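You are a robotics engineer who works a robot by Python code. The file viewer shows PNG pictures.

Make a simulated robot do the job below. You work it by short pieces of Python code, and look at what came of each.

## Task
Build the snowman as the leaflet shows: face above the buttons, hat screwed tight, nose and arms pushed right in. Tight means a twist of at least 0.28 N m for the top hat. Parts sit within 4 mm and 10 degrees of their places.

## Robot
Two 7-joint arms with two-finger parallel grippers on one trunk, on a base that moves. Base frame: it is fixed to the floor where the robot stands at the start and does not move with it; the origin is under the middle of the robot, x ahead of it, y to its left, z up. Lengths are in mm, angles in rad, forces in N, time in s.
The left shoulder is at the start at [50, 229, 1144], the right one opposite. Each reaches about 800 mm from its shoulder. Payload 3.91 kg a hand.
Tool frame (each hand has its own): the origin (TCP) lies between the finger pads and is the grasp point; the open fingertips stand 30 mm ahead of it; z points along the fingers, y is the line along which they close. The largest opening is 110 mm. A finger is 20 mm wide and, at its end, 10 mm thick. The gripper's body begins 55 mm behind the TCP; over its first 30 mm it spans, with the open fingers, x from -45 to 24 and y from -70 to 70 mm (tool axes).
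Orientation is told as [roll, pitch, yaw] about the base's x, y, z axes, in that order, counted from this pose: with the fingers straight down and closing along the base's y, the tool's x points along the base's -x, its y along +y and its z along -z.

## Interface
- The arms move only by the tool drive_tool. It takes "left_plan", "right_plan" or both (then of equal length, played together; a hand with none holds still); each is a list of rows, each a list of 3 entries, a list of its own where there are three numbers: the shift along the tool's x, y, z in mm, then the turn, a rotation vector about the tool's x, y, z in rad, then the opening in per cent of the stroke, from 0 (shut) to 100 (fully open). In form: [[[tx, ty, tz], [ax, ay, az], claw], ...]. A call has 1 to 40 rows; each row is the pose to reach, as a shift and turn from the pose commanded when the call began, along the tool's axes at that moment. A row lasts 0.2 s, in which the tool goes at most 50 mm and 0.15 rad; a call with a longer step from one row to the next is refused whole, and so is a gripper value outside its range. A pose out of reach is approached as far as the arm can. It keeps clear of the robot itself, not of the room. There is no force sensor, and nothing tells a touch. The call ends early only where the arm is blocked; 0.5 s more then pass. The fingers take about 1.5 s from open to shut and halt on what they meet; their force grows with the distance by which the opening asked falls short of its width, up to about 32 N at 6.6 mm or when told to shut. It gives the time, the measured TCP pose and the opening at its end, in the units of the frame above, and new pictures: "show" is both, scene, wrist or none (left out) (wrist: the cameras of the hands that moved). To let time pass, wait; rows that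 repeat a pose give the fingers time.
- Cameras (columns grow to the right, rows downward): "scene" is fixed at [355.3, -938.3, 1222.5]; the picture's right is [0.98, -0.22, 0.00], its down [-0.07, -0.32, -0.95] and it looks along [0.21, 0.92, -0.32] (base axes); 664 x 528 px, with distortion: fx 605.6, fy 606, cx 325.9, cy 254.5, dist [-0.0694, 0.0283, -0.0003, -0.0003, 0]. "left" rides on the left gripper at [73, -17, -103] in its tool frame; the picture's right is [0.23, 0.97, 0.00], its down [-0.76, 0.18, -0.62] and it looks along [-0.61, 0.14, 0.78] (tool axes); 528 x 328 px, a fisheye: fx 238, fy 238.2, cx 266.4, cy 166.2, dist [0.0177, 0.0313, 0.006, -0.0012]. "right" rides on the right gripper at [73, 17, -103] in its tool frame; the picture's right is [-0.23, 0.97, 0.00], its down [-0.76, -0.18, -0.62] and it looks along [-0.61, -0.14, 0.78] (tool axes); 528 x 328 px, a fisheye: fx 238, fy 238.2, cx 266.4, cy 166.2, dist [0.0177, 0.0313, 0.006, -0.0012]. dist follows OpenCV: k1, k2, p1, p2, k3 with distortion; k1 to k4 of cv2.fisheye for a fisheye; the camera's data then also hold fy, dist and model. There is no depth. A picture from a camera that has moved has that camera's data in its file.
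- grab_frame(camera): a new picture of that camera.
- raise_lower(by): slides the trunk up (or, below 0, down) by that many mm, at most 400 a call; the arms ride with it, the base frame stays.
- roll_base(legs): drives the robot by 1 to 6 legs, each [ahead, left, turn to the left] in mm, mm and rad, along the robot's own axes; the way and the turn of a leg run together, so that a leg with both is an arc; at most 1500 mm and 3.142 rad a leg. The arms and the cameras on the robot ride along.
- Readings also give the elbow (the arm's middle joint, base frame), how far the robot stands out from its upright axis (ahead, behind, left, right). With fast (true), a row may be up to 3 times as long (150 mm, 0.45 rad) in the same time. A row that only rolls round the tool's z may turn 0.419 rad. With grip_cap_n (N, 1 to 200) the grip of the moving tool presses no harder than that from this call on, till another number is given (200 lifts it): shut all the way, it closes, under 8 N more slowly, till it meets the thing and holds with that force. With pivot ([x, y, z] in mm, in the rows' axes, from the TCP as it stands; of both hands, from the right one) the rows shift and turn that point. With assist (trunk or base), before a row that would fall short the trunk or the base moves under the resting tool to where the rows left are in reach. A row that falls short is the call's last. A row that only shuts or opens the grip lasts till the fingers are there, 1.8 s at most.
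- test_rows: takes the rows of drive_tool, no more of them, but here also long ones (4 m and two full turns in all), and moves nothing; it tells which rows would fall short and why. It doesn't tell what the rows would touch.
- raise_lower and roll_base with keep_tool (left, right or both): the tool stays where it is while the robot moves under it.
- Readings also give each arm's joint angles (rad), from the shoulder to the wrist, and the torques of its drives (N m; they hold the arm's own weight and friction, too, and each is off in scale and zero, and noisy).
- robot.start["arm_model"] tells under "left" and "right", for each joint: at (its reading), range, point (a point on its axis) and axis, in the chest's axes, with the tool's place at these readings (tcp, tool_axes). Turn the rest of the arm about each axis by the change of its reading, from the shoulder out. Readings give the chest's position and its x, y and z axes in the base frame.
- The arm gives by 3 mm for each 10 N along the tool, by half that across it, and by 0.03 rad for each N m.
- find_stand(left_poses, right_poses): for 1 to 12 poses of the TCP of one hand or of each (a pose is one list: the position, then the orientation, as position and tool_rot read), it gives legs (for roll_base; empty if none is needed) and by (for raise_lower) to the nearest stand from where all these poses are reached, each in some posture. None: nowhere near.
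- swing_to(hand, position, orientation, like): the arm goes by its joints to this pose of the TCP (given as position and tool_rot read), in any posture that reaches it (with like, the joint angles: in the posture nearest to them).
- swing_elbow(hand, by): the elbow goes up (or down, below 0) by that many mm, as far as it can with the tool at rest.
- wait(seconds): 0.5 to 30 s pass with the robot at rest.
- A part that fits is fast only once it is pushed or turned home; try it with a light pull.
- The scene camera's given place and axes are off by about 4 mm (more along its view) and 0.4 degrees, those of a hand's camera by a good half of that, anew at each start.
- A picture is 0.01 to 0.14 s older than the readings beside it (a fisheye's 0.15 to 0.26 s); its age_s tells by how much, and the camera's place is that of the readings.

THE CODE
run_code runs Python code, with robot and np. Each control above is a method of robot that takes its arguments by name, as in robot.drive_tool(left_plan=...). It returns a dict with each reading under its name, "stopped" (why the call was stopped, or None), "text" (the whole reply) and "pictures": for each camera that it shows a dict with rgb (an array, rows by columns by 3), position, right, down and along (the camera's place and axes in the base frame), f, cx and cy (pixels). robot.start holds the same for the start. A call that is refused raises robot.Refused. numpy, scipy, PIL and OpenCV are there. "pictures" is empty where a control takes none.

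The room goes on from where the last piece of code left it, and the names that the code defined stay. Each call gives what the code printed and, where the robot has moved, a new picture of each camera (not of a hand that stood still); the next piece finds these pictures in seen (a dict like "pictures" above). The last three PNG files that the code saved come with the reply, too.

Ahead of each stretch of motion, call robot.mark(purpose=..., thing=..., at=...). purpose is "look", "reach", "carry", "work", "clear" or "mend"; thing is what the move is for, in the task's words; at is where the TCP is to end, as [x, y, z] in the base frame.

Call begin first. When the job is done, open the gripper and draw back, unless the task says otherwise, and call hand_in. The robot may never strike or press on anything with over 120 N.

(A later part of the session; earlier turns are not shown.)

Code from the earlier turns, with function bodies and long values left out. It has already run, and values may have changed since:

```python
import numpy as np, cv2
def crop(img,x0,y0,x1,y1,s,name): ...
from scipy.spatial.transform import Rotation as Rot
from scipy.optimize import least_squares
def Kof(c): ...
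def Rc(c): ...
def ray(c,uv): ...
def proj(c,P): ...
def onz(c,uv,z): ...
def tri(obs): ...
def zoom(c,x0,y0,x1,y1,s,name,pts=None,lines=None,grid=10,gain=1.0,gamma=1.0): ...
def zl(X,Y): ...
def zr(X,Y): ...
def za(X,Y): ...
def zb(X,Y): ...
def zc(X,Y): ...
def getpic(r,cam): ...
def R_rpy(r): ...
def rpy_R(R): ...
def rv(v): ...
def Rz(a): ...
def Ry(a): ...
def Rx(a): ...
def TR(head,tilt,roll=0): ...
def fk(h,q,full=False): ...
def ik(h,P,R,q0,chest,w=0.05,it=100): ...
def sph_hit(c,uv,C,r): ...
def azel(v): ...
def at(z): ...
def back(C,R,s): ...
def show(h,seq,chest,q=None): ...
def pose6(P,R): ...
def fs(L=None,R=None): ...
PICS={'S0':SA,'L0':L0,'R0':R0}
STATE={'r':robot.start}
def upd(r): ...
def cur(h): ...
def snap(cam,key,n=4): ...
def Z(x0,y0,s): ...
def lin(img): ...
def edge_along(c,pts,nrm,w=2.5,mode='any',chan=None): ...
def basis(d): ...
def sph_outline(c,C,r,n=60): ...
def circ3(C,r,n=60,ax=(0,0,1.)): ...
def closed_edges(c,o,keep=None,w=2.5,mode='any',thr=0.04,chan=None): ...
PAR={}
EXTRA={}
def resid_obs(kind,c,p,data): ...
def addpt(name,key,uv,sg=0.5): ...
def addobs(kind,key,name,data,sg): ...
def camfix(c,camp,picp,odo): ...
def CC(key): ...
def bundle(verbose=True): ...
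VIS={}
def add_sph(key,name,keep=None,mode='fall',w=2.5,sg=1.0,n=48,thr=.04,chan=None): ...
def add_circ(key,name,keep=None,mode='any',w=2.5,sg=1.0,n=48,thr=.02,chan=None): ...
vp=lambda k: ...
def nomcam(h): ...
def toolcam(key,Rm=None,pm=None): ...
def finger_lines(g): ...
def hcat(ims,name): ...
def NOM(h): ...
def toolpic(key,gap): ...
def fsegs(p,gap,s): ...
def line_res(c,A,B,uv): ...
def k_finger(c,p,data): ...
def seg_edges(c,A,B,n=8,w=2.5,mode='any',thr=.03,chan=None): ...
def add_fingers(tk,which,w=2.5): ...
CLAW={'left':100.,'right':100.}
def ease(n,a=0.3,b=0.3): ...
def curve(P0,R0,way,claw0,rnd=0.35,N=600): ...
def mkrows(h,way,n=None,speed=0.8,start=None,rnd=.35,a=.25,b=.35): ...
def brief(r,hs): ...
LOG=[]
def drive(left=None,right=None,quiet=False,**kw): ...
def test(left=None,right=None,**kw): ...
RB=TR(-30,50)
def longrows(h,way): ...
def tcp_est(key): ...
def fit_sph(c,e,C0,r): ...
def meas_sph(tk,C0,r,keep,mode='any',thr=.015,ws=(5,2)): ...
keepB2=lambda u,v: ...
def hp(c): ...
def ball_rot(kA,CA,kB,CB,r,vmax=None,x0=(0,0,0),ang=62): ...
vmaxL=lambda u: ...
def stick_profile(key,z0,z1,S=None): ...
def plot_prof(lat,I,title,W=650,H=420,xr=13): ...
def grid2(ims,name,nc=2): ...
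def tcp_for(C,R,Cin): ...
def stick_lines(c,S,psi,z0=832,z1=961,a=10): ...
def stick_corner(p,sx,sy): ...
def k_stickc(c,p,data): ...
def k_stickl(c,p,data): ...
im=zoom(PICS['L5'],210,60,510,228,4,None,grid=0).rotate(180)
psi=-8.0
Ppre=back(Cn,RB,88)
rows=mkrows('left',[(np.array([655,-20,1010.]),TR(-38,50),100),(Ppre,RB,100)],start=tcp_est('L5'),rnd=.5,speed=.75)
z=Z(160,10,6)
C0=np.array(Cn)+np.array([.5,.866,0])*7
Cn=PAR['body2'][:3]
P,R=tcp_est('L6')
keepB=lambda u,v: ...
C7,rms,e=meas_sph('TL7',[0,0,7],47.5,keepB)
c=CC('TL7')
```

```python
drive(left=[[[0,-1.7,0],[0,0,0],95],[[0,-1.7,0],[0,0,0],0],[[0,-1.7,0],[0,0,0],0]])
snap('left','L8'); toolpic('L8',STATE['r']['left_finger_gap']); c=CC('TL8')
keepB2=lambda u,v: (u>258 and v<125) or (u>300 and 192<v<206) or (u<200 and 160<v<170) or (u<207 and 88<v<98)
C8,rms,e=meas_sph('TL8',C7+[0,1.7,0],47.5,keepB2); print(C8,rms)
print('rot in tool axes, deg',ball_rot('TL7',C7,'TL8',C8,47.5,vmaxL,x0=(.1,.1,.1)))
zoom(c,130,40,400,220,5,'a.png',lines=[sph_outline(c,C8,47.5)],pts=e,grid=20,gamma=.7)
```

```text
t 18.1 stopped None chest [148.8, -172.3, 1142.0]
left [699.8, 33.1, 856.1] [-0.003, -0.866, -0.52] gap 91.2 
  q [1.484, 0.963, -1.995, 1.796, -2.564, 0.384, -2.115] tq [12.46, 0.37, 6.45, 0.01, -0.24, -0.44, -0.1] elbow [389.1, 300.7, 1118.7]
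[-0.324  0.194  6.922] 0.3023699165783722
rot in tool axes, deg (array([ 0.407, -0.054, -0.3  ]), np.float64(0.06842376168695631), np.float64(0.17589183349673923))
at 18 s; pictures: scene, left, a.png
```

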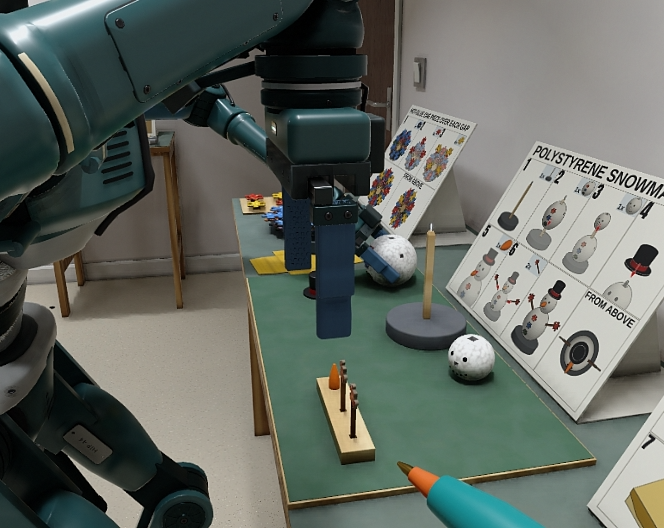

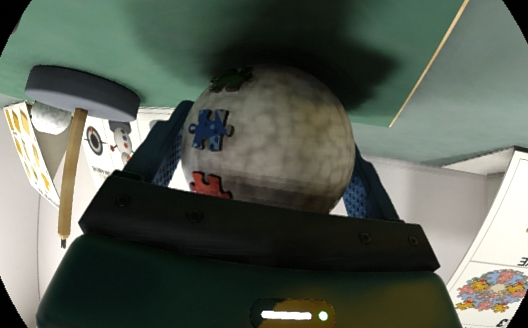

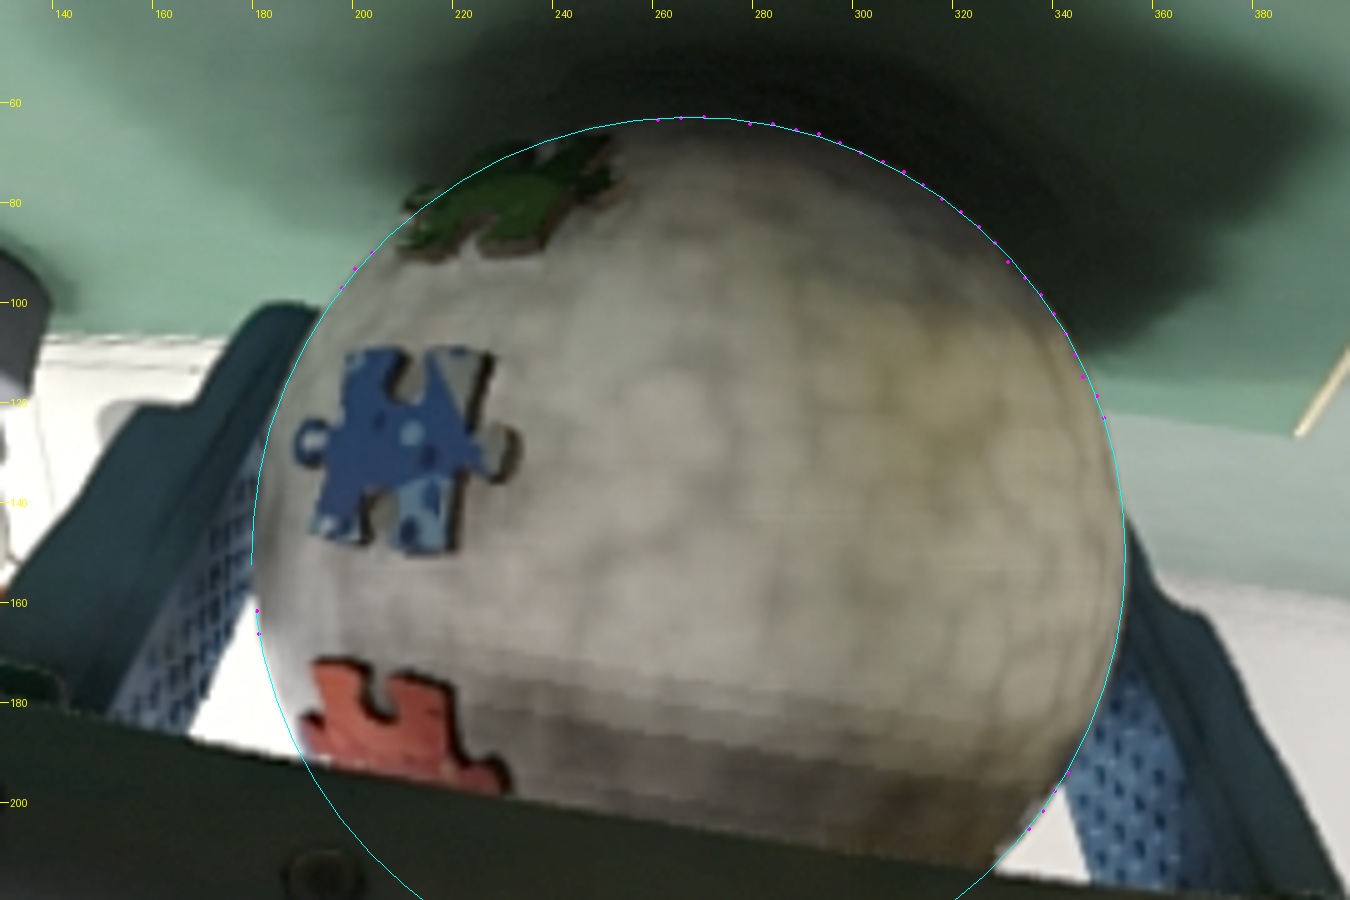

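```python
robot.mark(purpose='carry',thing='snowman body onto the stick',at=[float(x) for x in back(at(873),TR(-46.7,50),7)])
Rg=Rot.from_matrix([tcp_est('L7')[1],tcp_est('L8')[1],cur('left')[1],R_rpy(LOG[-2]['left_tool_rot'])]).mean().as_matrix(); print(np.degrees(rpy_R(Rg)))
up=Rg.T@[0,0,1.]
drive(left=[[[float(x) for x in up*s],[0,0,0],0] for s in(2,7,15,24,30)])
snap('left','L9'); toolpic('L9',STATE['r']['left_finger_gap']); c=CC('TL9')
C9,rms,e=meas_sph('TL9',C8,47.5,keepB2); print(C9,rms)
print('rot in tool axes, deg',ball_rot('TL7',C7,'TL9',C9,47.5,vmaxL,x0=(.1,.1,.1)))
zoom(c,130,40,400,220,4,'a.png',lines=[sph_outline(c,C9,47.5)],pts=e,grid=20,gamma=.7)
```

```text
[ -0.091 -49.627 -29.779]
t 19.7 stopped None chest [148.8, -172.3, 1142.0]
left [699.1, 33.1, 886.5] [-0.003, -0.866, -0.519] gap 91.2 
  q [1.59, 0.983, -2.037, 1.845, -2.45, 0.408, -2.178] tq [12.16, 0.12, 6.85, -0.2, -0.35, -0.53, -0.13] elbow [386.2, 302.5, 1137.5]
[-0.275  0.23   6.894] 0.29090742445565126
rot in tool axes, deg (array([ 0.242,  0.179, -0.263]), np.float64(0.09582154148669667), np.float64(0.17589183349673923))
at 20 s; pictures: scene, left, a.png
```

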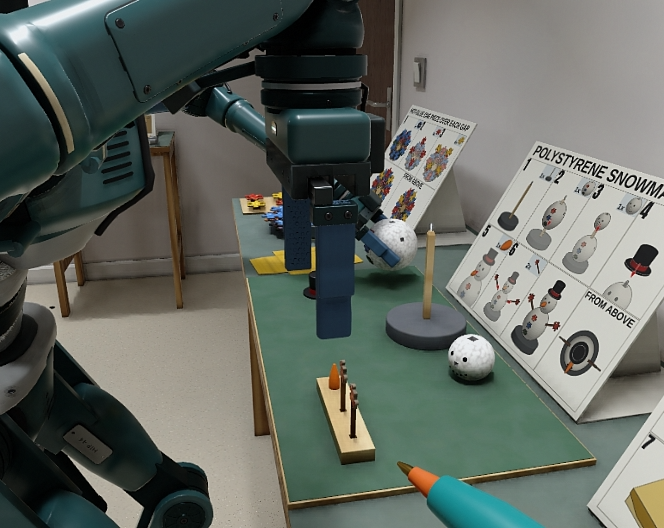

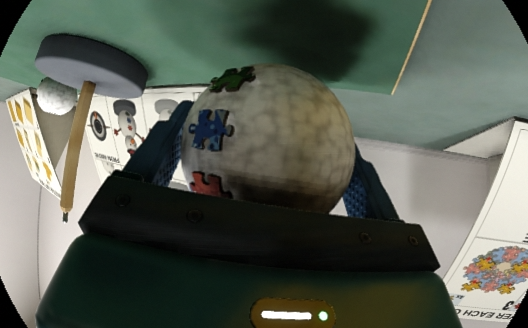

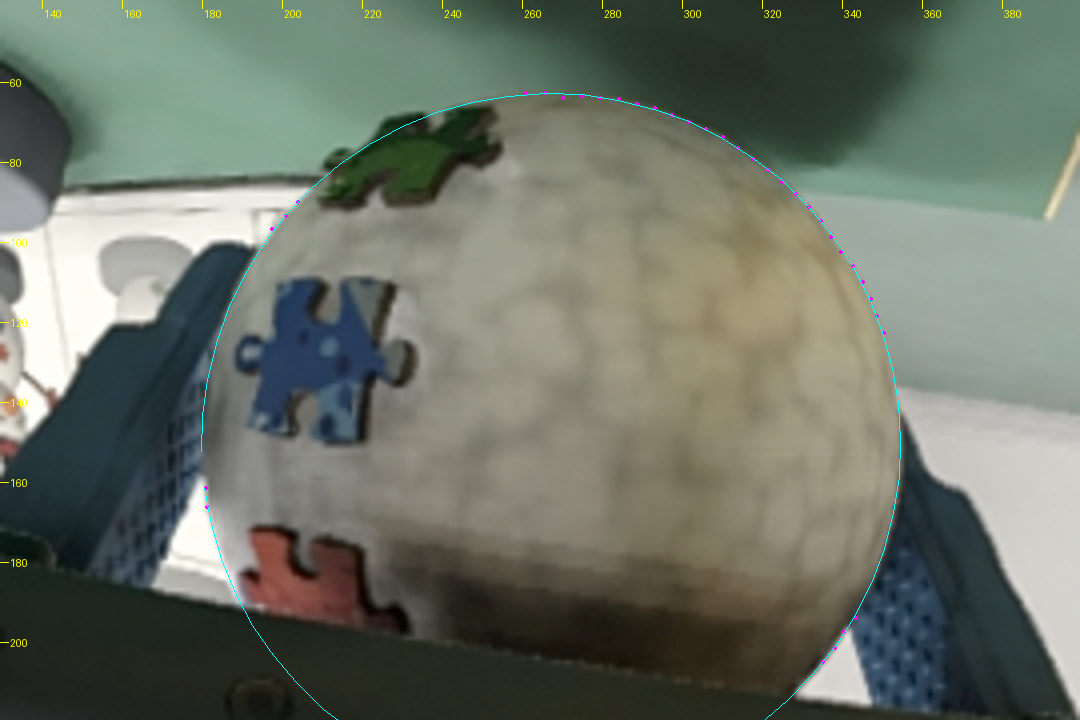

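```python
def avgpose(key):
    P1,R1=tcp_est(key); c=PICS[key]; return (P1+c['tcp'])/2,Rot.from_matrix([R1,c['R']]).mean().as_matrix()
Cin=np.array([-.3,0,6.9]); SX=np.r_[PAR['stick'][:2],0]
Rball0=rv(np.radians([0.24,0.1,-0.26]))
RB2=Rz(psi-8.7)@Rg@Rball0.T
P9=avgpose('L9')[0]
way=[(tcp_for([702,15,975],Rz(-3)@Rg,Cin),Rz(-3)@Rg),(tcp_for([695,-80,1042],Rz(-13)@Rg,Cin),Rz(-13)@Rg),(tcp_for(at(1035),RB2,Cin),RB2)]
rows=mkrows('left',way,start=(P9,Rg),rnd=.5,speed=.6,a=.35)
print(len(rows))
drive(left=rows)
snap('left','L10'); snap('scene','S10'); toolpic('L10',91.2); c=CC('L10')
C10,rms,e=meas_sph('TL10',C9,47.5,keepB2); print(C10,rms)
print('rot in tool axes, deg',ball_rot('TL7',C7,'TL10',C10,47.5,vmaxL,x0=(.1,.1,.1)))
def stick_lines(c,p=None):
    p=PAR['stick'] if p is None else p; L=[]
    for s in((1,1),(1,-1),(-1,-1),(-1,1)):
        o=stick_corner(p,*s); L.append(proj(c,[[o[0],o[1],z] for z in np.linspace(832,p[2],12)]))
    L.append(proj(c,[[p[0],p[1],z] for z in(p[2]+6,979)])); return L
zoom(c,200,0,350,110,8,'a.png',lines=stick_lines(c)+[sph_outline(CC('TL10'),C10,47.5)])
P,R=avgpose('L10'); Cw=P+R@C10; print(Cw,SX)
c=CC('S10'); zoom(c,385,140,475,260,8,'b.png',lines=[sph_outline(c,Cw,47.5)]+stick_lines(c))
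```

```text
15
t 23.2 stopped None chest [148.8, -172.2, 1141.9]
left [687.9, -173.7, 1037.8] [0.015, -0.874, -0.822] gap 91.2 
  q [1.96, 0.513, -2.0, 1.812, -1.899, 0.524, -2.354] tq [13.7, 0.37, 7.16, -2.21, -0.34, -0.61, -0.1] elbow [461.7, 190.2, 1240.8]
[-0.298  0.107  6.79 ] 0.6298442010196788
rot in tool axes, deg (array([ 0.667,  0.009, -0.016]), np.float64(0.14366083685616668), np.float64(0.17589183349673923))
[ 691.985 -177.682 1034.606] [ 692.542 -176.152    0.   ]
at 23 s; pictures: scene, left, a.png, b.png
```

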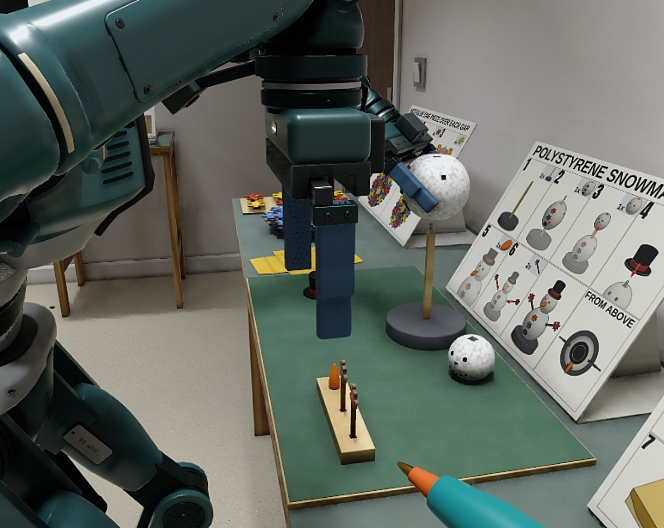

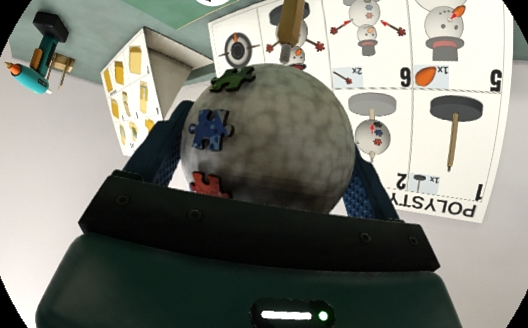

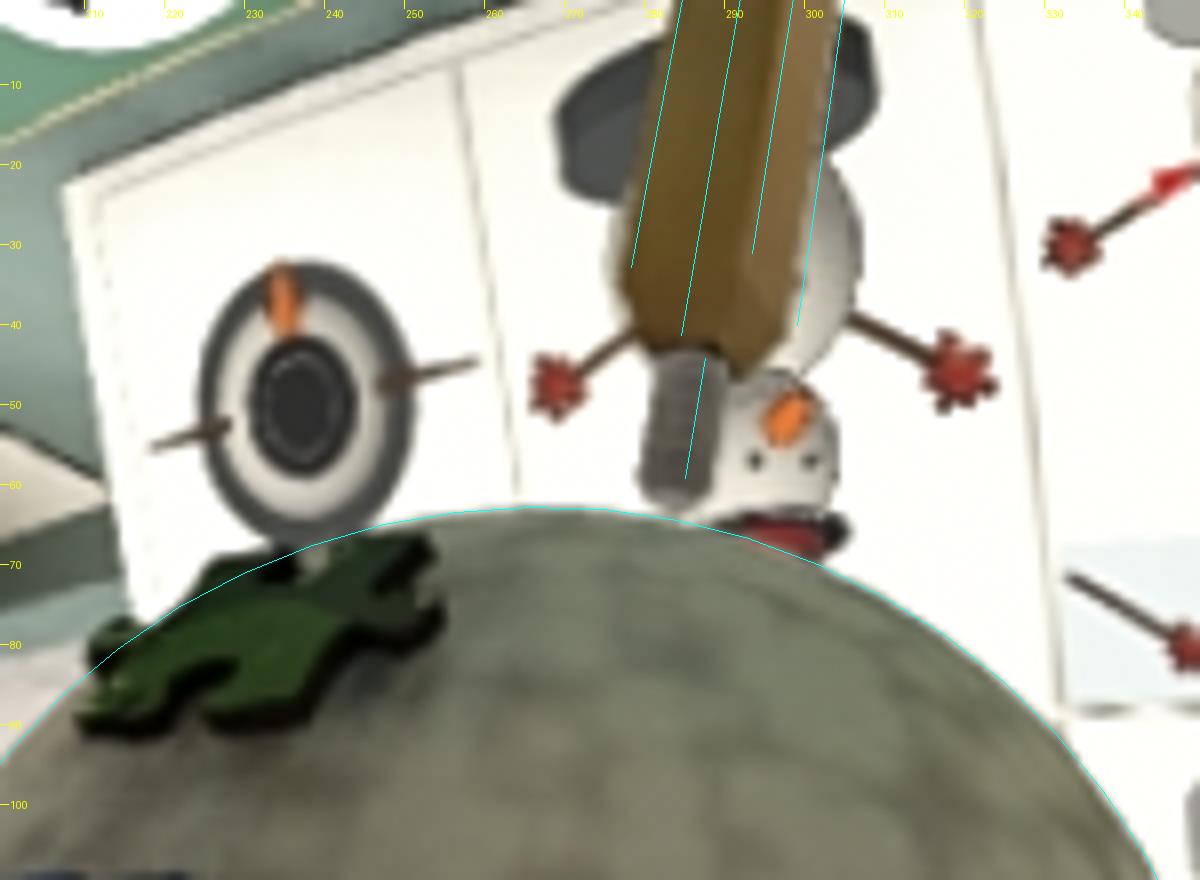

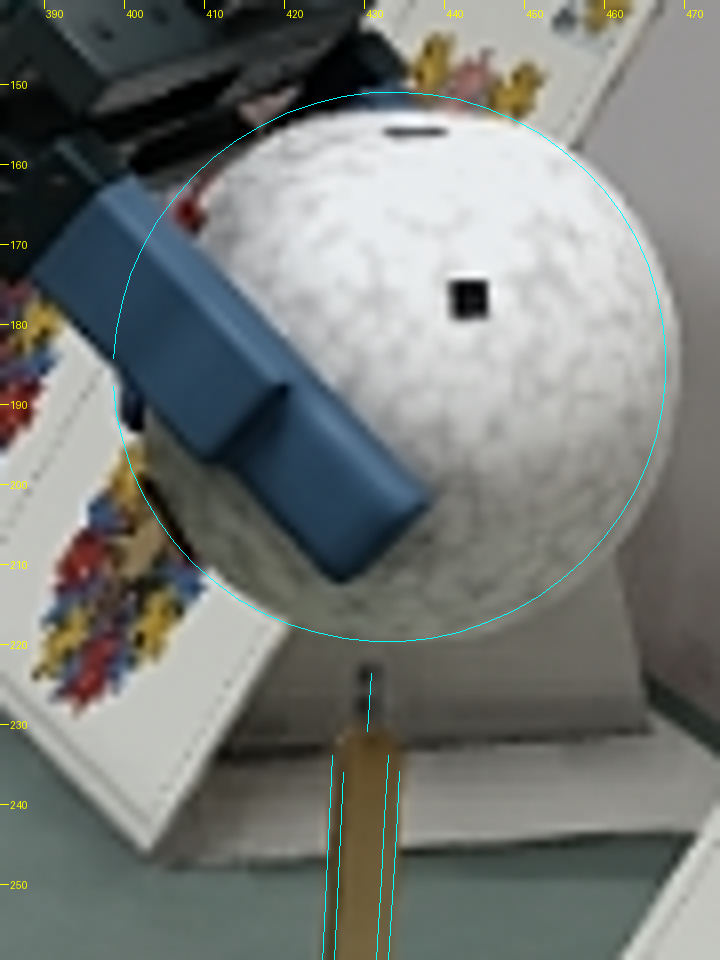

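```python
def latdir(c,S):
    h=np.array(S[:2])-c['position'][:2]; h/=np.linalg.norm(h); return np.array([-h[1],h[0]]),h
def lat_of(c,uv,S):
    "lateral offset (mm, to the left seen from the camera) and height of a pixel, at the distance of the upright line S"
    l,h=latdir(c,S); D=np.linalg.norm(np.array(S[:2])-c['position'][:2]); d=np.atleast_2d(ray(c,uv)); t=D/(d[:,:2]@h)
    return np.c_[t*(d[:,:2]@l),c['position'][2]+t*d[:,2]]
cS=CC('S10'); Cs=Cw+[3.5,-1,0]
for w in(3,2):
    e=closed_edges(cS,sph_outline(cS,Cs,47.5,90),lambda u,v:(u>457 and 160<v<206) or (v>208 and 412<u<418) or (u<422 and u>411 and v<165) or (v>206 and u>445),w,'any',.02)
    Cs,rms=fit_sph(cS,e,Cs,47.5)
print(Cs,rms,np.linalg.norm(Cs-cS['position']),np.linalg.norm(Cw-cS['position']))
lS,_=latdir(cS,SX)
Dw=np.linalg.norm(Cw-cS['position'])
s=least_squares(lambda x:resid_obs('sph',cS,np.r_[Cw+np.r_[lS*x[0],x[1]],47.5],e),[0,0.],loss='soft_l1',f_scale=.4); Cs=Cw+np.r_[lS*s.x[0],s.x[1]]
print('ball lat in scene',(Cs-SX)[:2]@lS,Cs[2],np.sqrt(np.mean(s.fun**2)))
z=Z(385,140,8); print('top hole',lat_of(cS,z(415,131),SX),'screw',lat_of(cS,z(370,690),SX))
lat,I,az=stick_profile('S10',925,958,SX[:2]); i1=plot_prof(lat,I,f'S10 {az:.1f}')
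lat,I,az=stick_profile('L10',944,960,SX[:2]); i2=plot_prof(lat,I,f'L10 {az:.1f}')
hcat([i1,i2],'a.png')
cL=CC('L10'); z=Z(200,0,8)
print('screw in left',lat_of(cL,[z(640,470),z(712,470),z(650,365),z(723,375)],SX))
cT=CC('TL10'); print('ball centre in left',lat_of(cL,proj(cT,C10),SX))
print('ball up',R@Rball0@Rg.T@[0,0,1],np.degrees(rpy_R(R)),np.degrees(rpy_R(RB2)))
zoom(cS,385,140,475,260,8,'b.png',lines=[sph_outline(cS,Cs,47.5)],pts=e)
```

```text
[ 695.798 -175.816 1032.843] 0.28890814347222893 862.2870038294292 858.7647237115591
ball lat in scene -2.696686687021452 1033.5210358908246 0.3005673168824575
top hole [[  -2.653 1075.853]] screw [[  0.019 975.858]]
screw in left [[ -3.453 978.933]
 [  1.887 977.9  ]
 [ -4.097 969.514]
 [  1.552 969.326]]
ball centre in left [[  -1.52  1035.624]]
ball up [-0.008  0.001  1.   ] [  0.872 -50.073 -47.125] [  0.456 -49.726 -46.881]
at 23 s; pictures: a.png, b.png
```

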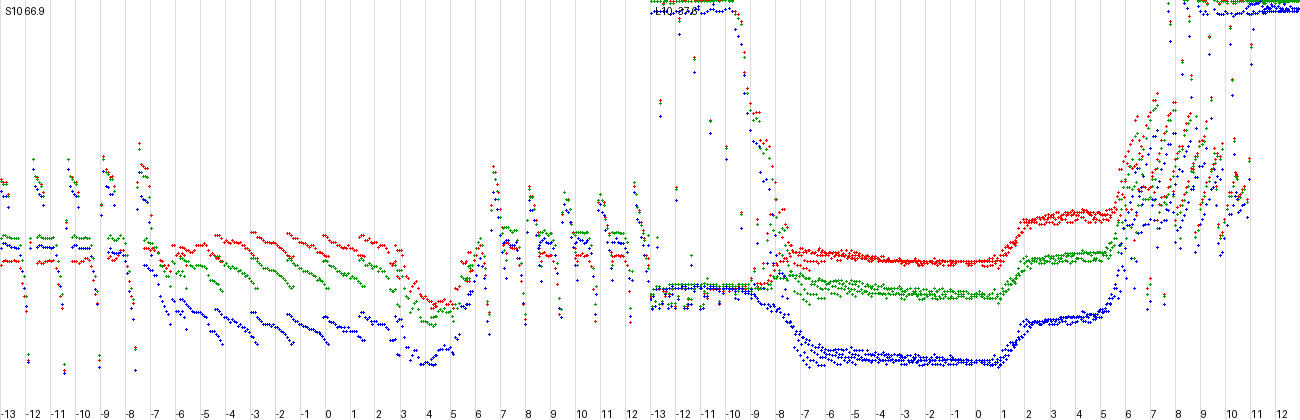

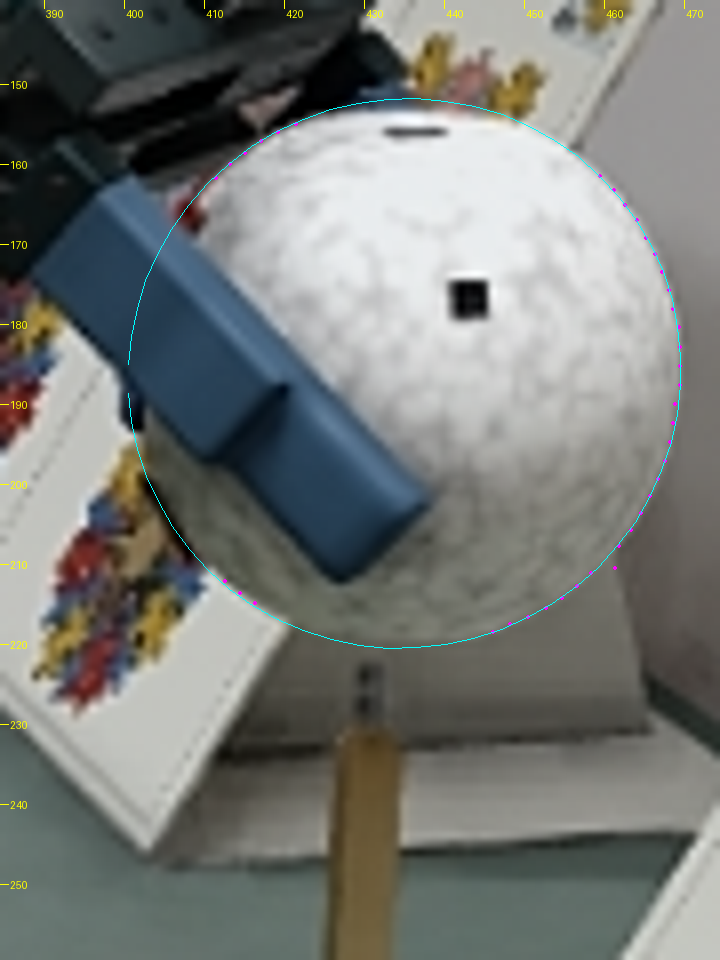

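```python
print('arm hole az',azel(sph_hit(cS,Z(385,140,8)(468,299),Cs,47.3)-Cs))
def rel_rows(h,Rnow,steps,pivot=None,claw=None):
    "steps: list of (world shift of the pivot, world rotvec[, claw]) from the present pose"
    pv=np.zeros(3) if pivot is None else np.array(pivot,float); rows=[]
    for st in steps:
        d=Rnow.T@np.array(st[0],float); w=Rnow.T@np.array(st[1],float)
        t=d+pv-rv(w)@pv
        rows.append([[float(x) for x in t],[float(x) for x in w],float(st[2] if len(st)>2 else CLAW[h])])
    return rows
P,R=avgpose('L10')
w=Rot.from_matrix(Rz(-1.3)@RB2@R.T).as_rotvec(); w[:2]*=.6; print(np.degrees(w))
d=np.array([-2.0,2.2,0])
drive(left=rel_rows('left',R,[(d*.6+[0,0,-2],w*.6),(d+[0,0,-7],w),(d+[0,0,-14],w),(d+[0,0,-19],w)],pivot=C10))
def check_ball(kS,kL,Cw,r,Ct,keepS,zs=(915,945),zl=(935,955)):
    cS=CC(kS); lS,_=latdir(cS,SX); Cs=np.array(Cw,float)
    for w in(3,2):
        e=closed_edges(cS,sph_outline(cS,Cs,r,90),keepS(proj(cS,Cs)),w,'any',.02)
        s=least_squares(lambda x:resid_obs('sph',cS,np.r_[Cs+np.r_[lS*x[0],x[1]],r],e),[0,0.],loss='soft_l1',f_scale=.4); Cs=Cs+np.r_[lS*s.x[0],s.x[1]]
    print('ball lat in scene',(Cs-SX)[:2]@lS,'z',Cs[2],'rms',np.sqrt(np.mean(s.fun**2)))
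    cL=CC(kL); print('ball centre in hand cam',lat_of(cL,proj(CC('T'+kL),Ct),SX),latdir(cL,SX)[0])
    lat,I,az=stick_profile(kS,*zs,SX[:2]); i1=plot_prof(lat,I,f'{kS} {az:.1f}')
    lat,I,az=stick_profile(kL,*zl,SX[:2]); i2=plot_prof(lat,I,f'{kL} {az:.1f}')
    hcat([i1,i2],'a.png'); q=proj(cS,Cs)
    zoom(cS,q[0]-45,q[1]-45,q[0]+45,q[1]+65,7,'b.png',lines=[sph_outline(cS,Cs,r)],pts=e)
    return Cs
snap('left','L11'); snap('scene','S11'); toolpic('L11',91.2)
C11,rms,e=meas_sph('TL11',C10,47.5,keepB2); print(C11,rms)
P,R=avgpose('L11'); print(P+R@C11,'up',R@Rball0@Rg.T@[0,0,1])
keepS=lambda q:(lambda u,v:(u-q[0]>22 and -26<v-q[1]<20) or (v-q[1]>22 and -23<u-q[0]<-12) or (-24<u-q[0]<-13 and v-q[1]<-21) or (v-q[1]>20 and u-q[0]>10))
Cs=check_ball('S11','L11',P+R@C11+[2.5,-1,0],47.5,C11,keepS)
```

```text
arm hole az [-99.443  27.913]
[ 0.046  0.259 -1.374]
t 24.4 stopped None chest [148.8, -172.2, 1141.9]
left [685.3, -169.9, 1019.5] [0.008, -0.869, -0.843] gap 91.2 
  q [1.925, 0.525, -2.014, 1.819, -1.918, 0.494, -2.375] tq [13.68, -0.81, 7.01, -2.32, -0.3, -0.53, -0.1] elbow [461.1, 194.8, 1232.2]
[-0.271  0.055  6.796] 0.5242678145882909
[ 689.012 -174.011 1015.186] up [ 0. -0.  1.]
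ball lat in scene 1.4594486042952184 z 1015.6760493221026 rms 0.28177431490920823
ball centre in hand cam [[  -0.713 1014.611]] [0.636 0.772]
at 24 s; pictures: scene, left, a.png, b.png
```

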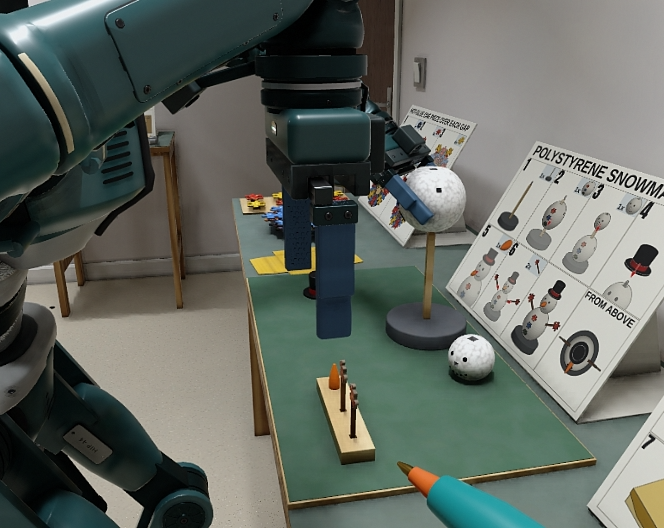

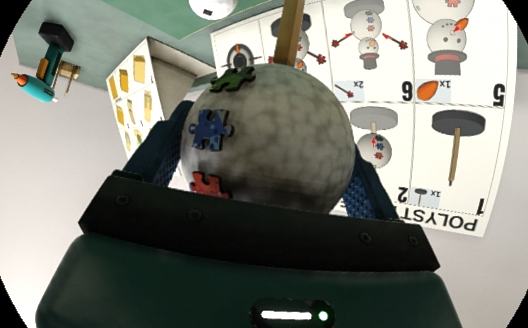

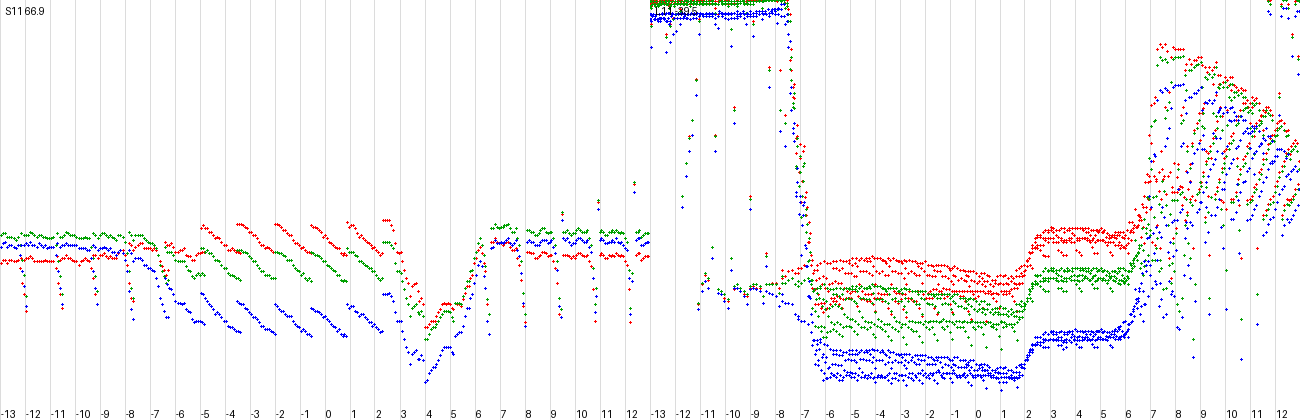

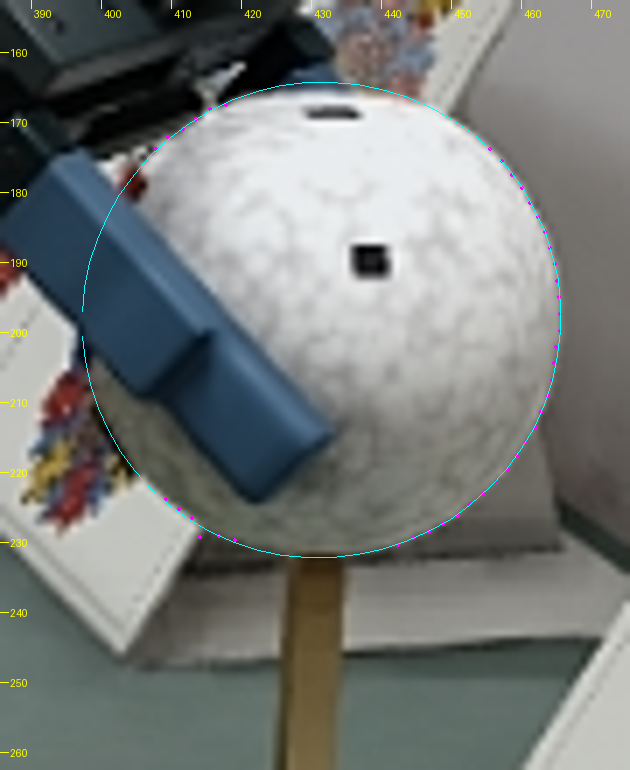

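```python
d=np.array([1.5,-0.4,0]); o=np.zeros(3)
drive(left=rel_rows('left',R,[(d+[0,0,-2],o),(d+[0,0,-5],o),(d+[0,0,-9],o),(d+[0,0,-13],o),(d+[0,0,-18],o),(d+[0,0,-23],o)]))
snap('left','L12'); snap('scene','S12'); toolpic('L12',91.2)
C12,rms,e=meas_sph('TL12',C10,47.5,keepB2); print(C12,rms)
print('rot',ball_rot('TL11',C11,'TL12',C12,47.5,vmaxL,x0=(.1,.1,.1)))
P,R=avgpose('L12'); print(P+R@C12,'up',R@Rball0@Rg.T@[0,0,1])
Cs=check_ball('S12','L12',P+R@C12+[2.5,-1,0],47.5,C12,keepS,zs=(900,925),zl=(912,932))
```

```text
t 25.9 stopped None chest [149.0, -172.3, 1141.9]
left [686.7, -170.5, 997.4] [0.01, -0.869, -0.846] gap 91.2 
  q [1.864, 0.525, -2.012, 1.812, -2.019, 0.485, -2.325] tq [13.39, 0.24, 6.53, -0.91, -0.11, -0.47, -0.11] elbow [466.1, 194.8, 1216.4]
[ 0.135 -0.502  5.455] 1.0881753607338527
rot (array([ 0.838, -0.484,  0.581]), np.float64(0.06877182843344692), np.float64(0.2018215197360463))
[ 688.93  -173.459  993.717] up [-0.001 -0.     1.   ]
ball lat in scene 0.34667077066705626 z 993.2201498364265 rms 0.6889259692081805
ball centre in hand cam [[ -0.047 993.14 ]] [0.642 0.766]
at 26 s; pictures: scene, left, a.png, b.png
```

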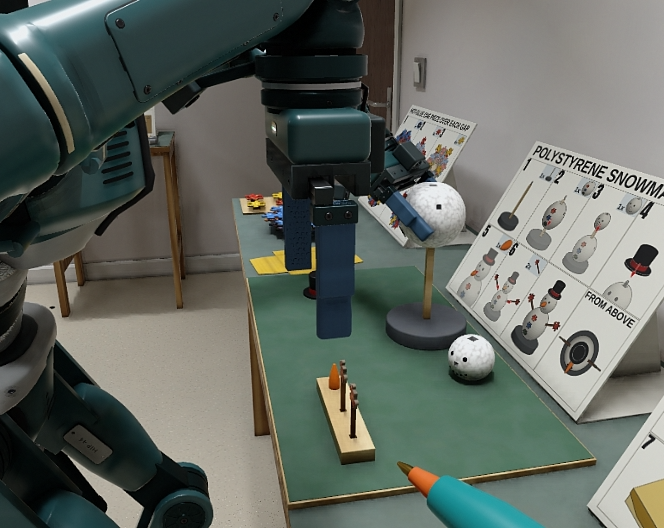

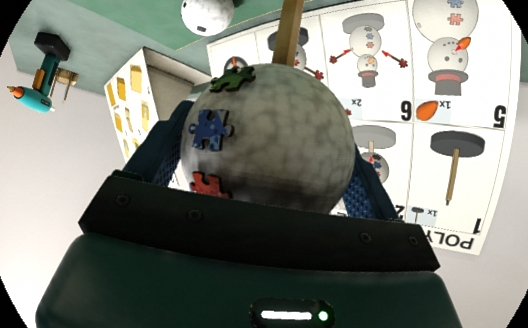

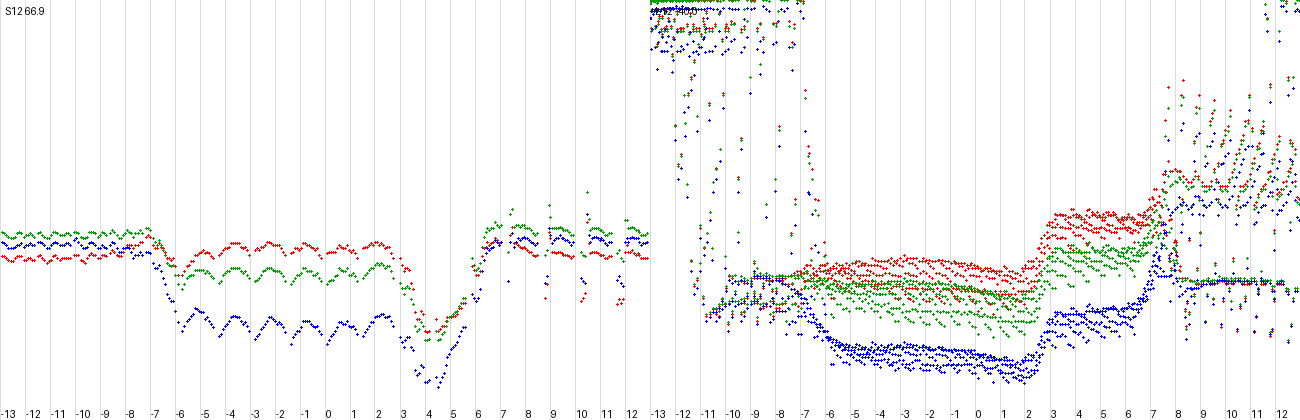

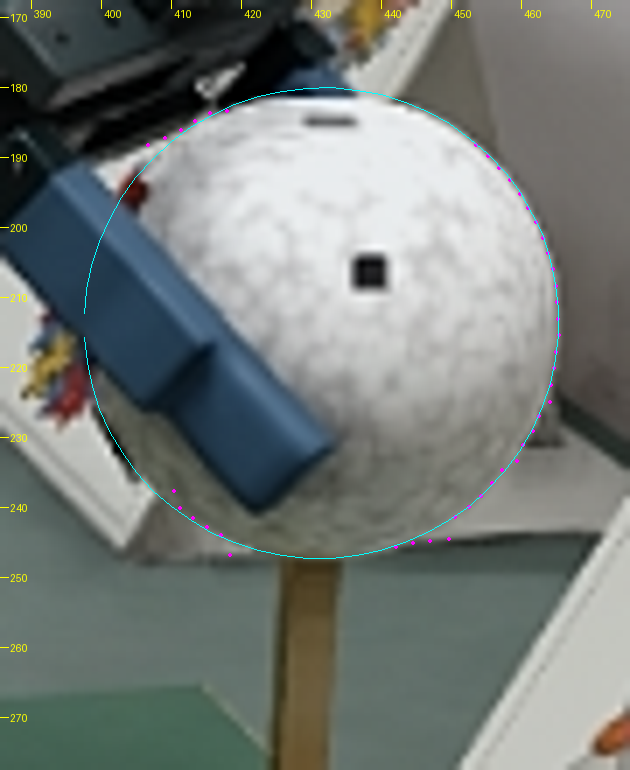

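```python
R=Rot.from_matrix([avgpose('L11')[1],avgpose('L12')[1]]).mean().as_matrix()
drive(left=rel_rows('left',R,[(np.array([.3,0,-116])*s,o) for s in ease(11,.3,.4)]))
snap('left','L13'); snap('scene','S13'); toolpic('L13',91.2)
print('rot',ball_rot('TL11',C11,'TL13',C11,47.5,vmaxL,x0=(.1,.1,.1)))
P,R_=avgpose('L13'); print(P+R_@C11)
cS=CC('S13'); zoom(cS,370,210,500,360,7,'a.png',lines=[sph_outline(cS,at(877.2),47.5),proj(cS,circ3(PAR['stand'][:3],PAR['stand'][3]))])
```

```text
t 28.5 stopped None chest [148.8, -172.3, 1142.5]
left [687.4, -171.0, 880.9] [0.007, -0.868, -0.843] gap 91.2 
  q [1.531, 0.503, -1.972, 1.705, -2.428, 0.445, -2.173] tq [14.26, -0.48, 6.85, -0.43, -0.37, -0.39, -0.05] elbow [482.4, 187.6, 1122.1]
rot (array([-0.012, -0.022, -0.021]), np.float64(0.09184059246530873), np.float64(0.2018215197360463))
[ 691.013 -174.76   876.098]
at 28 s; pictures: scene, left, a.png
```

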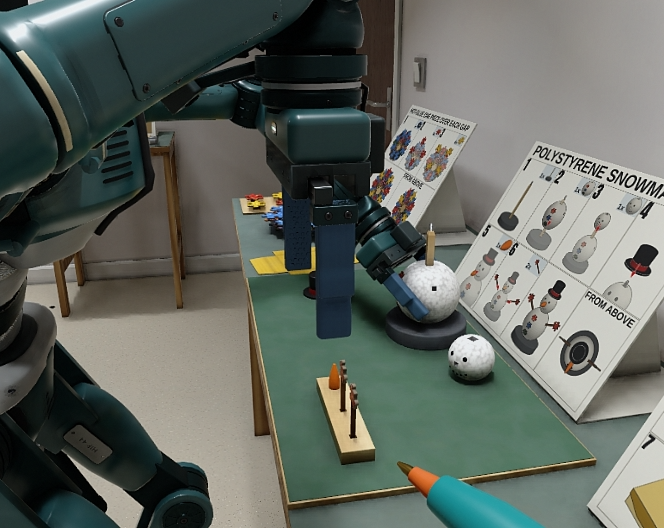

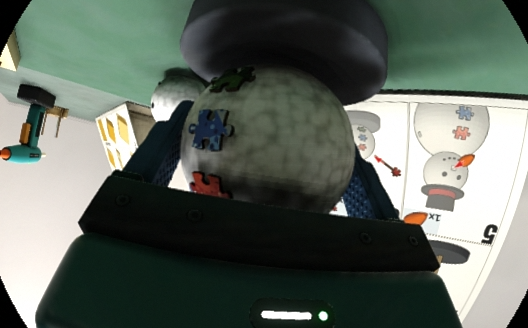

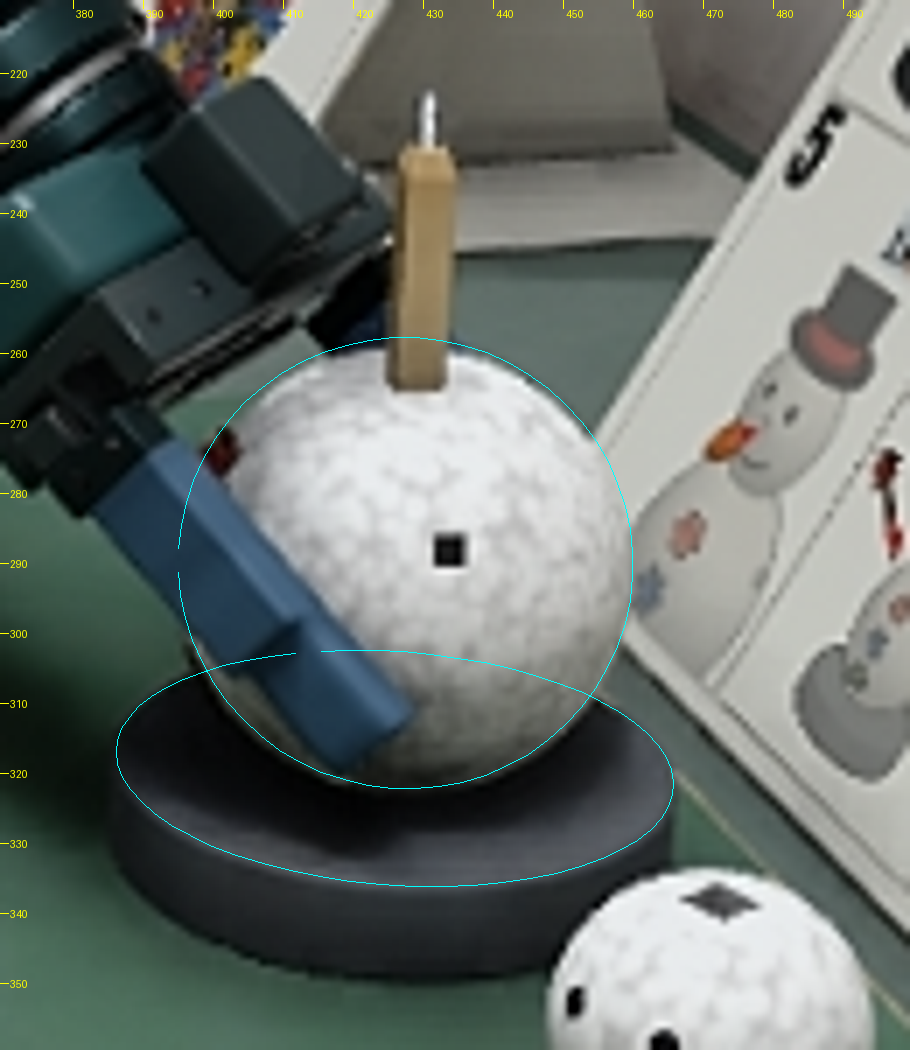

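```python
drive(left=rel_rows('left',R,[([0,0,-2.5],o),([0,0,-4.5],o)]))
snap('left','L14'); snap('scene','S14'); toolpic('L14',91.2)
P,R_=avgpose('L14'); print(P+R_@C11)
cS=CC('S14')
keepS2=lambda q:(lambda u,v:(u-q[0]>14 and -28<v-q[1]<-19) or (u-q[0]>22 and 10<v-q[1]<22) or (-24<u-q[0]<-13 and v-q[1]<-21))
def scene_ball(kS,Cs,r,keepS):
    cS=CC(kS); lS,_=latdir(cS,SX); Cs=np.array(Cs,float)
    for w in(3,2):
        e=closed_edges(cS,sph_outline(cS,Cs,r,90),keepS(proj(cS,Cs)),w,'any',.02)
        s=least_squares(lambda x:resid_obs('sph',cS,np.r_[Cs+np.r_[lS*x[0],x[1]],r],e),[0,0.],loss='soft_l1',f_scale=.4); Cs=Cs+np.r_[lS*s.x[0],s.x[1]]
    return Cs,e
def dark_centroid(c,uv,w=5):
    g=lin(c['rgb']).mean(2); u,v=np.round(uv).astype(int); s=g[v-w:v+w+1,u-w:u+w+1]; m=np.clip(np.percentile(s,70)*.85-s,0,None)
    V,U=np.mgrid[v-w:v+w+1,u-w:u+w+1]; return np.array([(U*m).sum(),(V*m).sum()])/m.sum()
for k in('S13','S14'):
    q=dark_centroid(PICS[k],(433.5,289)); print(k,scene_ball(k,at(875),47.5,keepS2)[0],q,sph_hit(CC(k),q,at(875),47.5))
```

```text
t 29.0 stopped None chest [148.6, -174.2, 1143.5]
left [687.5, -171.0, 880.6] [0.007, -0.868, -0.843] gap 91.2 
  q [1.529, 0.503, -1.972, 1.702, -2.428, 0.442, -2.173] tq [11.22, -0.77, 4.67, -0.78, -0.05, -0.24, -0.15] elbow [477.8, 186.0, 1121.4]
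[ 691.058 -174.778  875.827]
S13 [ 692.578 -176.168  875.   ] [433.749 288.191] [ 684.604 -217.437  897.109]
S14 [ 692.629 -176.189  874.395] [433.752 288.361] [ 684.577 -217.545  896.897]
at 29 s; pictures: scene
```

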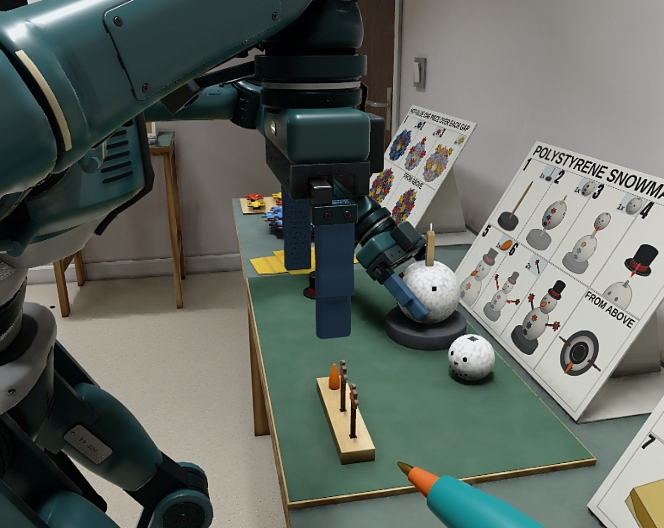

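```python
Cbody=at(874.6)
P,R_=avgpose('L14'); Pc=P-[0,0,4]
HAT=np.r_[PAR['crown'][:2],0]
CLAW['left']=100.
wayL=[(P-R[:,2]*78+[0,0,3],R,100),(np.array([600,-60,965.]),TR(-5,22),85),(HAT+[8,-20,945],TR(80,5),65),(HAT+[0,0,902],TR(170,0),56)]
rowsL=mkrows('left',wayL,start=(Pc,R),rnd=.5,speed=.98,a=.12,b=.12); print(len(rowsL))
Ch=PAR['head'][:3]; RH=TR(24,40); hv=Rz(24)@[1,0,0]
PpreR=back(Ch-35*hv+[0,0,68],RH,14)
rowsR=mkrows('right',[(PpreR+[-60,-60,70],TR(17,28),80),(PpreR,RH,73)],n=len(rowsL),rnd=.5,a=.4,b=.4)
RH2=TR(-10,40)
test(left=rowsL,right=rowsR)
test(right=longrows('right',[(PpreR,RH),(back(Ch,RH,14),RH),(back(Ch+[0,0,150],RH,14),RH),(back(at(1020),RH2,14),RH2),(back(at(945),RH2,14),RH2)]))
def show_q(h,rows,start,every=4):
    q=np.array(STATE['r'][h+'_joint angles']); ch=np.array(STATE['r']['chest position']); P0,R0=start
    for i,r_ in enumerate(rows):
        q,ep,er,el=ik(h,P0+R0@r_[0],R0@rv(r_[1]),q,ch,it=8,w=.01)
        if i%every==0 or i==len(rows)-1: print(i,np.round(q,2),round(ep),np.round(el),np.round(P0+R0@r_[0]),np.round(np.linalg.norm(r_[1]),2))
show_q('left',rowsL,(Pc,R))
```

```text
31
left hand would fall short: row 26, 27, 28, 29, 30, 31 (row 26: joint 3, 7 at its end (1 is at the shoulder); short by 3.0 mm and 2.845 rad; another posture of the arm reaches the last pose; with assist the robot looks for a place from which the rows are in reach)
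every row is in reach
0 [ 1.55  0.56 -1.97  1.78 -2.42  0.46 -2.18] 0 [ 471.  203. 1131.] [ 677. -159.  892.] 0.0
4 [ 1.73  0.71 -1.92  2.07 -2.18  0.86 -2.03] 0 [ 444.  243. 1176.] [ 628. -100.  946.] 0.35
8 [ 1.8   0.66 -1.86  2.07 -1.9   1.25 -1.69] 0 [ 450.  230. 1195.] [603. -63. 960.] 0.91
12 [ 1.78  0.65 -1.82  2.01 -1.75  1.42 -1.24] 0 [ 453.  227. 1191.] [591. -40. 957.] 1.45
16 [ 1.74  0.67 -1.8   1.94 -1.64  1.49 -0.78] 0 [ 451.  231. 1182.] [584. -22. 948.] 1.99
20 [ 1.7   0.71 -1.78  1.91 -1.57  1.49 -0.3 ] 0 [ 445.  242. 1171.] [578.  -9. 937.] 2.53
24 [ 1.66  0.76 -1.78  1.91 -1.57  1.45  0.23] 0 [ 437.  253. 1160.] [574.  -0. 922.] 3.06
28 [ 1.61  0.8  -1.78  1.93 -1.6   1.41  0.78] 0 [ 428.  264. 1149.] [571.   7. 907.] 2.7
30 [ 1.6   0.82 -1.77  1.94 -1.62  1.39  0.95] 0 [ 425.  267. 1145.] [570.   9. 902.] 2.54
at 29 s; pictures: scene
```

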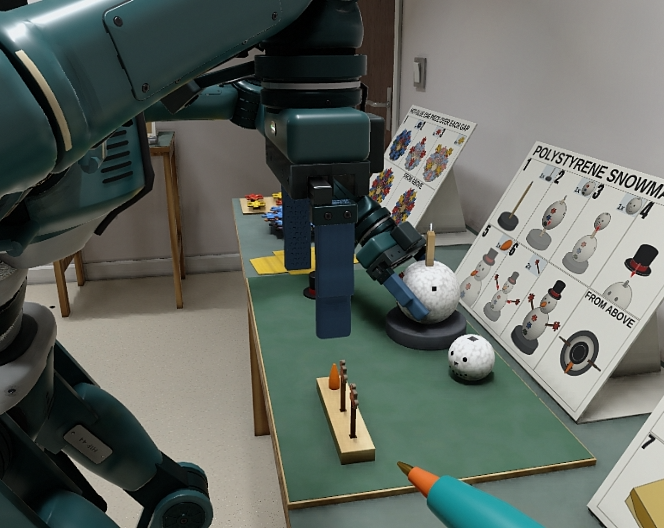

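```python
def unwrap(rows):
    prev=np.zeros(3)
    for r_ in rows:
        v=np.array(r_[1]); n=np.linalg.norm(v)
        if n>1e-6:
            c=[v/n*(n+2*np.pi*k) for k in(-1,0,1)]; v=min(c,key=lambda x:np.linalg.norm(x-prev))
        r_[1]=[float(x) for x in v]; prev=v
    return rows
def maxstep(rows):
    A=np.array([[0]*6]+[r_[0]+r_[1] for r_ in rows]); d=np.diff(A,axis=0); return np.linalg.norm(d[:,:3],axis=1).max(),np.linalg.norm(d[:,3:],axis=1).max()
rowsL=unwrap(mkrows('left',wayL,start=(Pc,R),rnd=.5,n=33,a=.12,b=.12)); print(maxstep(rowsL))
rowsR=mkrows('right',[(PpreR+[-60,-60,70],TR(17,28),80),(PpreR,RH,73)],n=len(rowsL),rnd=.5,a=.4,b=.4)
r=test(left=rowsL,right=rowsR)
```

```text
(np.float64(31.438524212918814), np.float64(0.15505240712409846))
every row is in reach
at 29 s; pictures: scene
```

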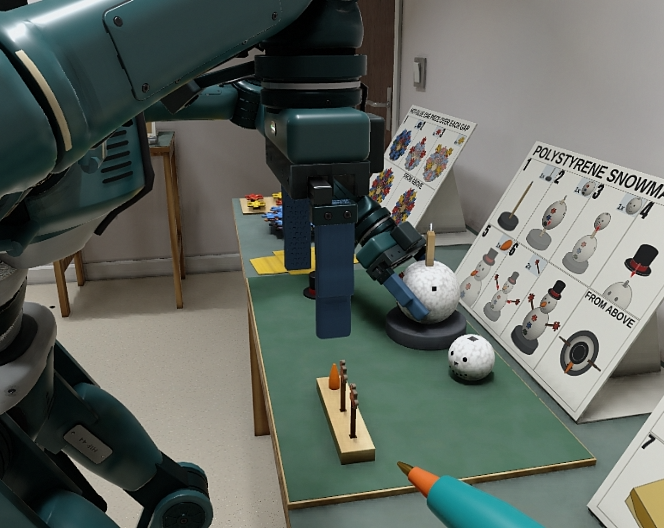

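```python
robot.mark(purpose='clear',thing='snowman body',at=[float(x) for x in wayL[0][0]])
drive(left=[[[0,0,0],[0,0,0],100]])
rowsL=unwrap(mkrows('left',wayL,start=(Pc,R),rnd=.5,n=35,a=.12,b=.12)); print(maxstep(rowsL))
rowsR=mkrows('right',[(PpreR+[-60,-60,70],TR(17,28),80),(PpreR,RH,73)],n=len(rowsL),rnd=.5,a=.4,b=.4)
assert STATE['r']['left_finger_gap']>105
robot.mark(purpose='reach',thing='head (right hand) and top hat (left hand)',at=[float(x) for x in back(Ch,RH,14)])
drive(left=rowsL,right=rowsR)
snap('left','L15'); snap('right','R15'); snap('scene','S15')
c=CC('R15'); zoom(c,170,0,400,170,6,'a.png',lines=[sph_outline(c,Ch,PAR['head'][3]),sph_outline(c,Cbody,47.5)],grid=20)
c=CC('L15'); zoom(c,190,50,350,190,7,'b.png',lines=[proj(c,circ3(PAR['crown'][:3],PAR['crown'][3]))],grid=20)
```

```text
t 29.6 stopped None chest [148.9, -174.3, 1143.3]
left [687.0, -171.9, 876.4] [0.008, -0.867, -0.844] gap 110.0 
  q [1.522, 0.503, -1.97, 1.698, -2.436, 0.442, -2.171] tq [14.19, 0.3, 7.24, -0.15, -0.4, -0.39, -0.09] elbow [480.8, 188.3, 1123.0]
(np.float64(30.120238530543965), np.float64(0.14688384453191175))
t 37.8 stopped None chest [148.2, -173.3, 1143.5]
left [570.4, 9.9, 902.0] [-0.003, -0.007, 2.969] gap 61.9 
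  q [1.74, 0.785, -1.948, 1.937, -1.546, 1.293, 0.956] tq [12.45, -0.94, 6.59, -1.01, 0.0, -0.03, -0.16] elbow [428.3, 261.6, 1175.6]
right [664.3, -326.4, 914.8] [0.001, -0.698, 0.414] gap 80.5 
  q [0.827, 0.78, -0.935, 1.991, -2.393, 1.225, -2.552] tq [11.16, 3.19, 5.8, 2.18, -0.27, -0.56, -0.05] elbow [373.5, -610.7, 992.2]
at 38 s; pictures: scene, right, left, a.png, b.png
```

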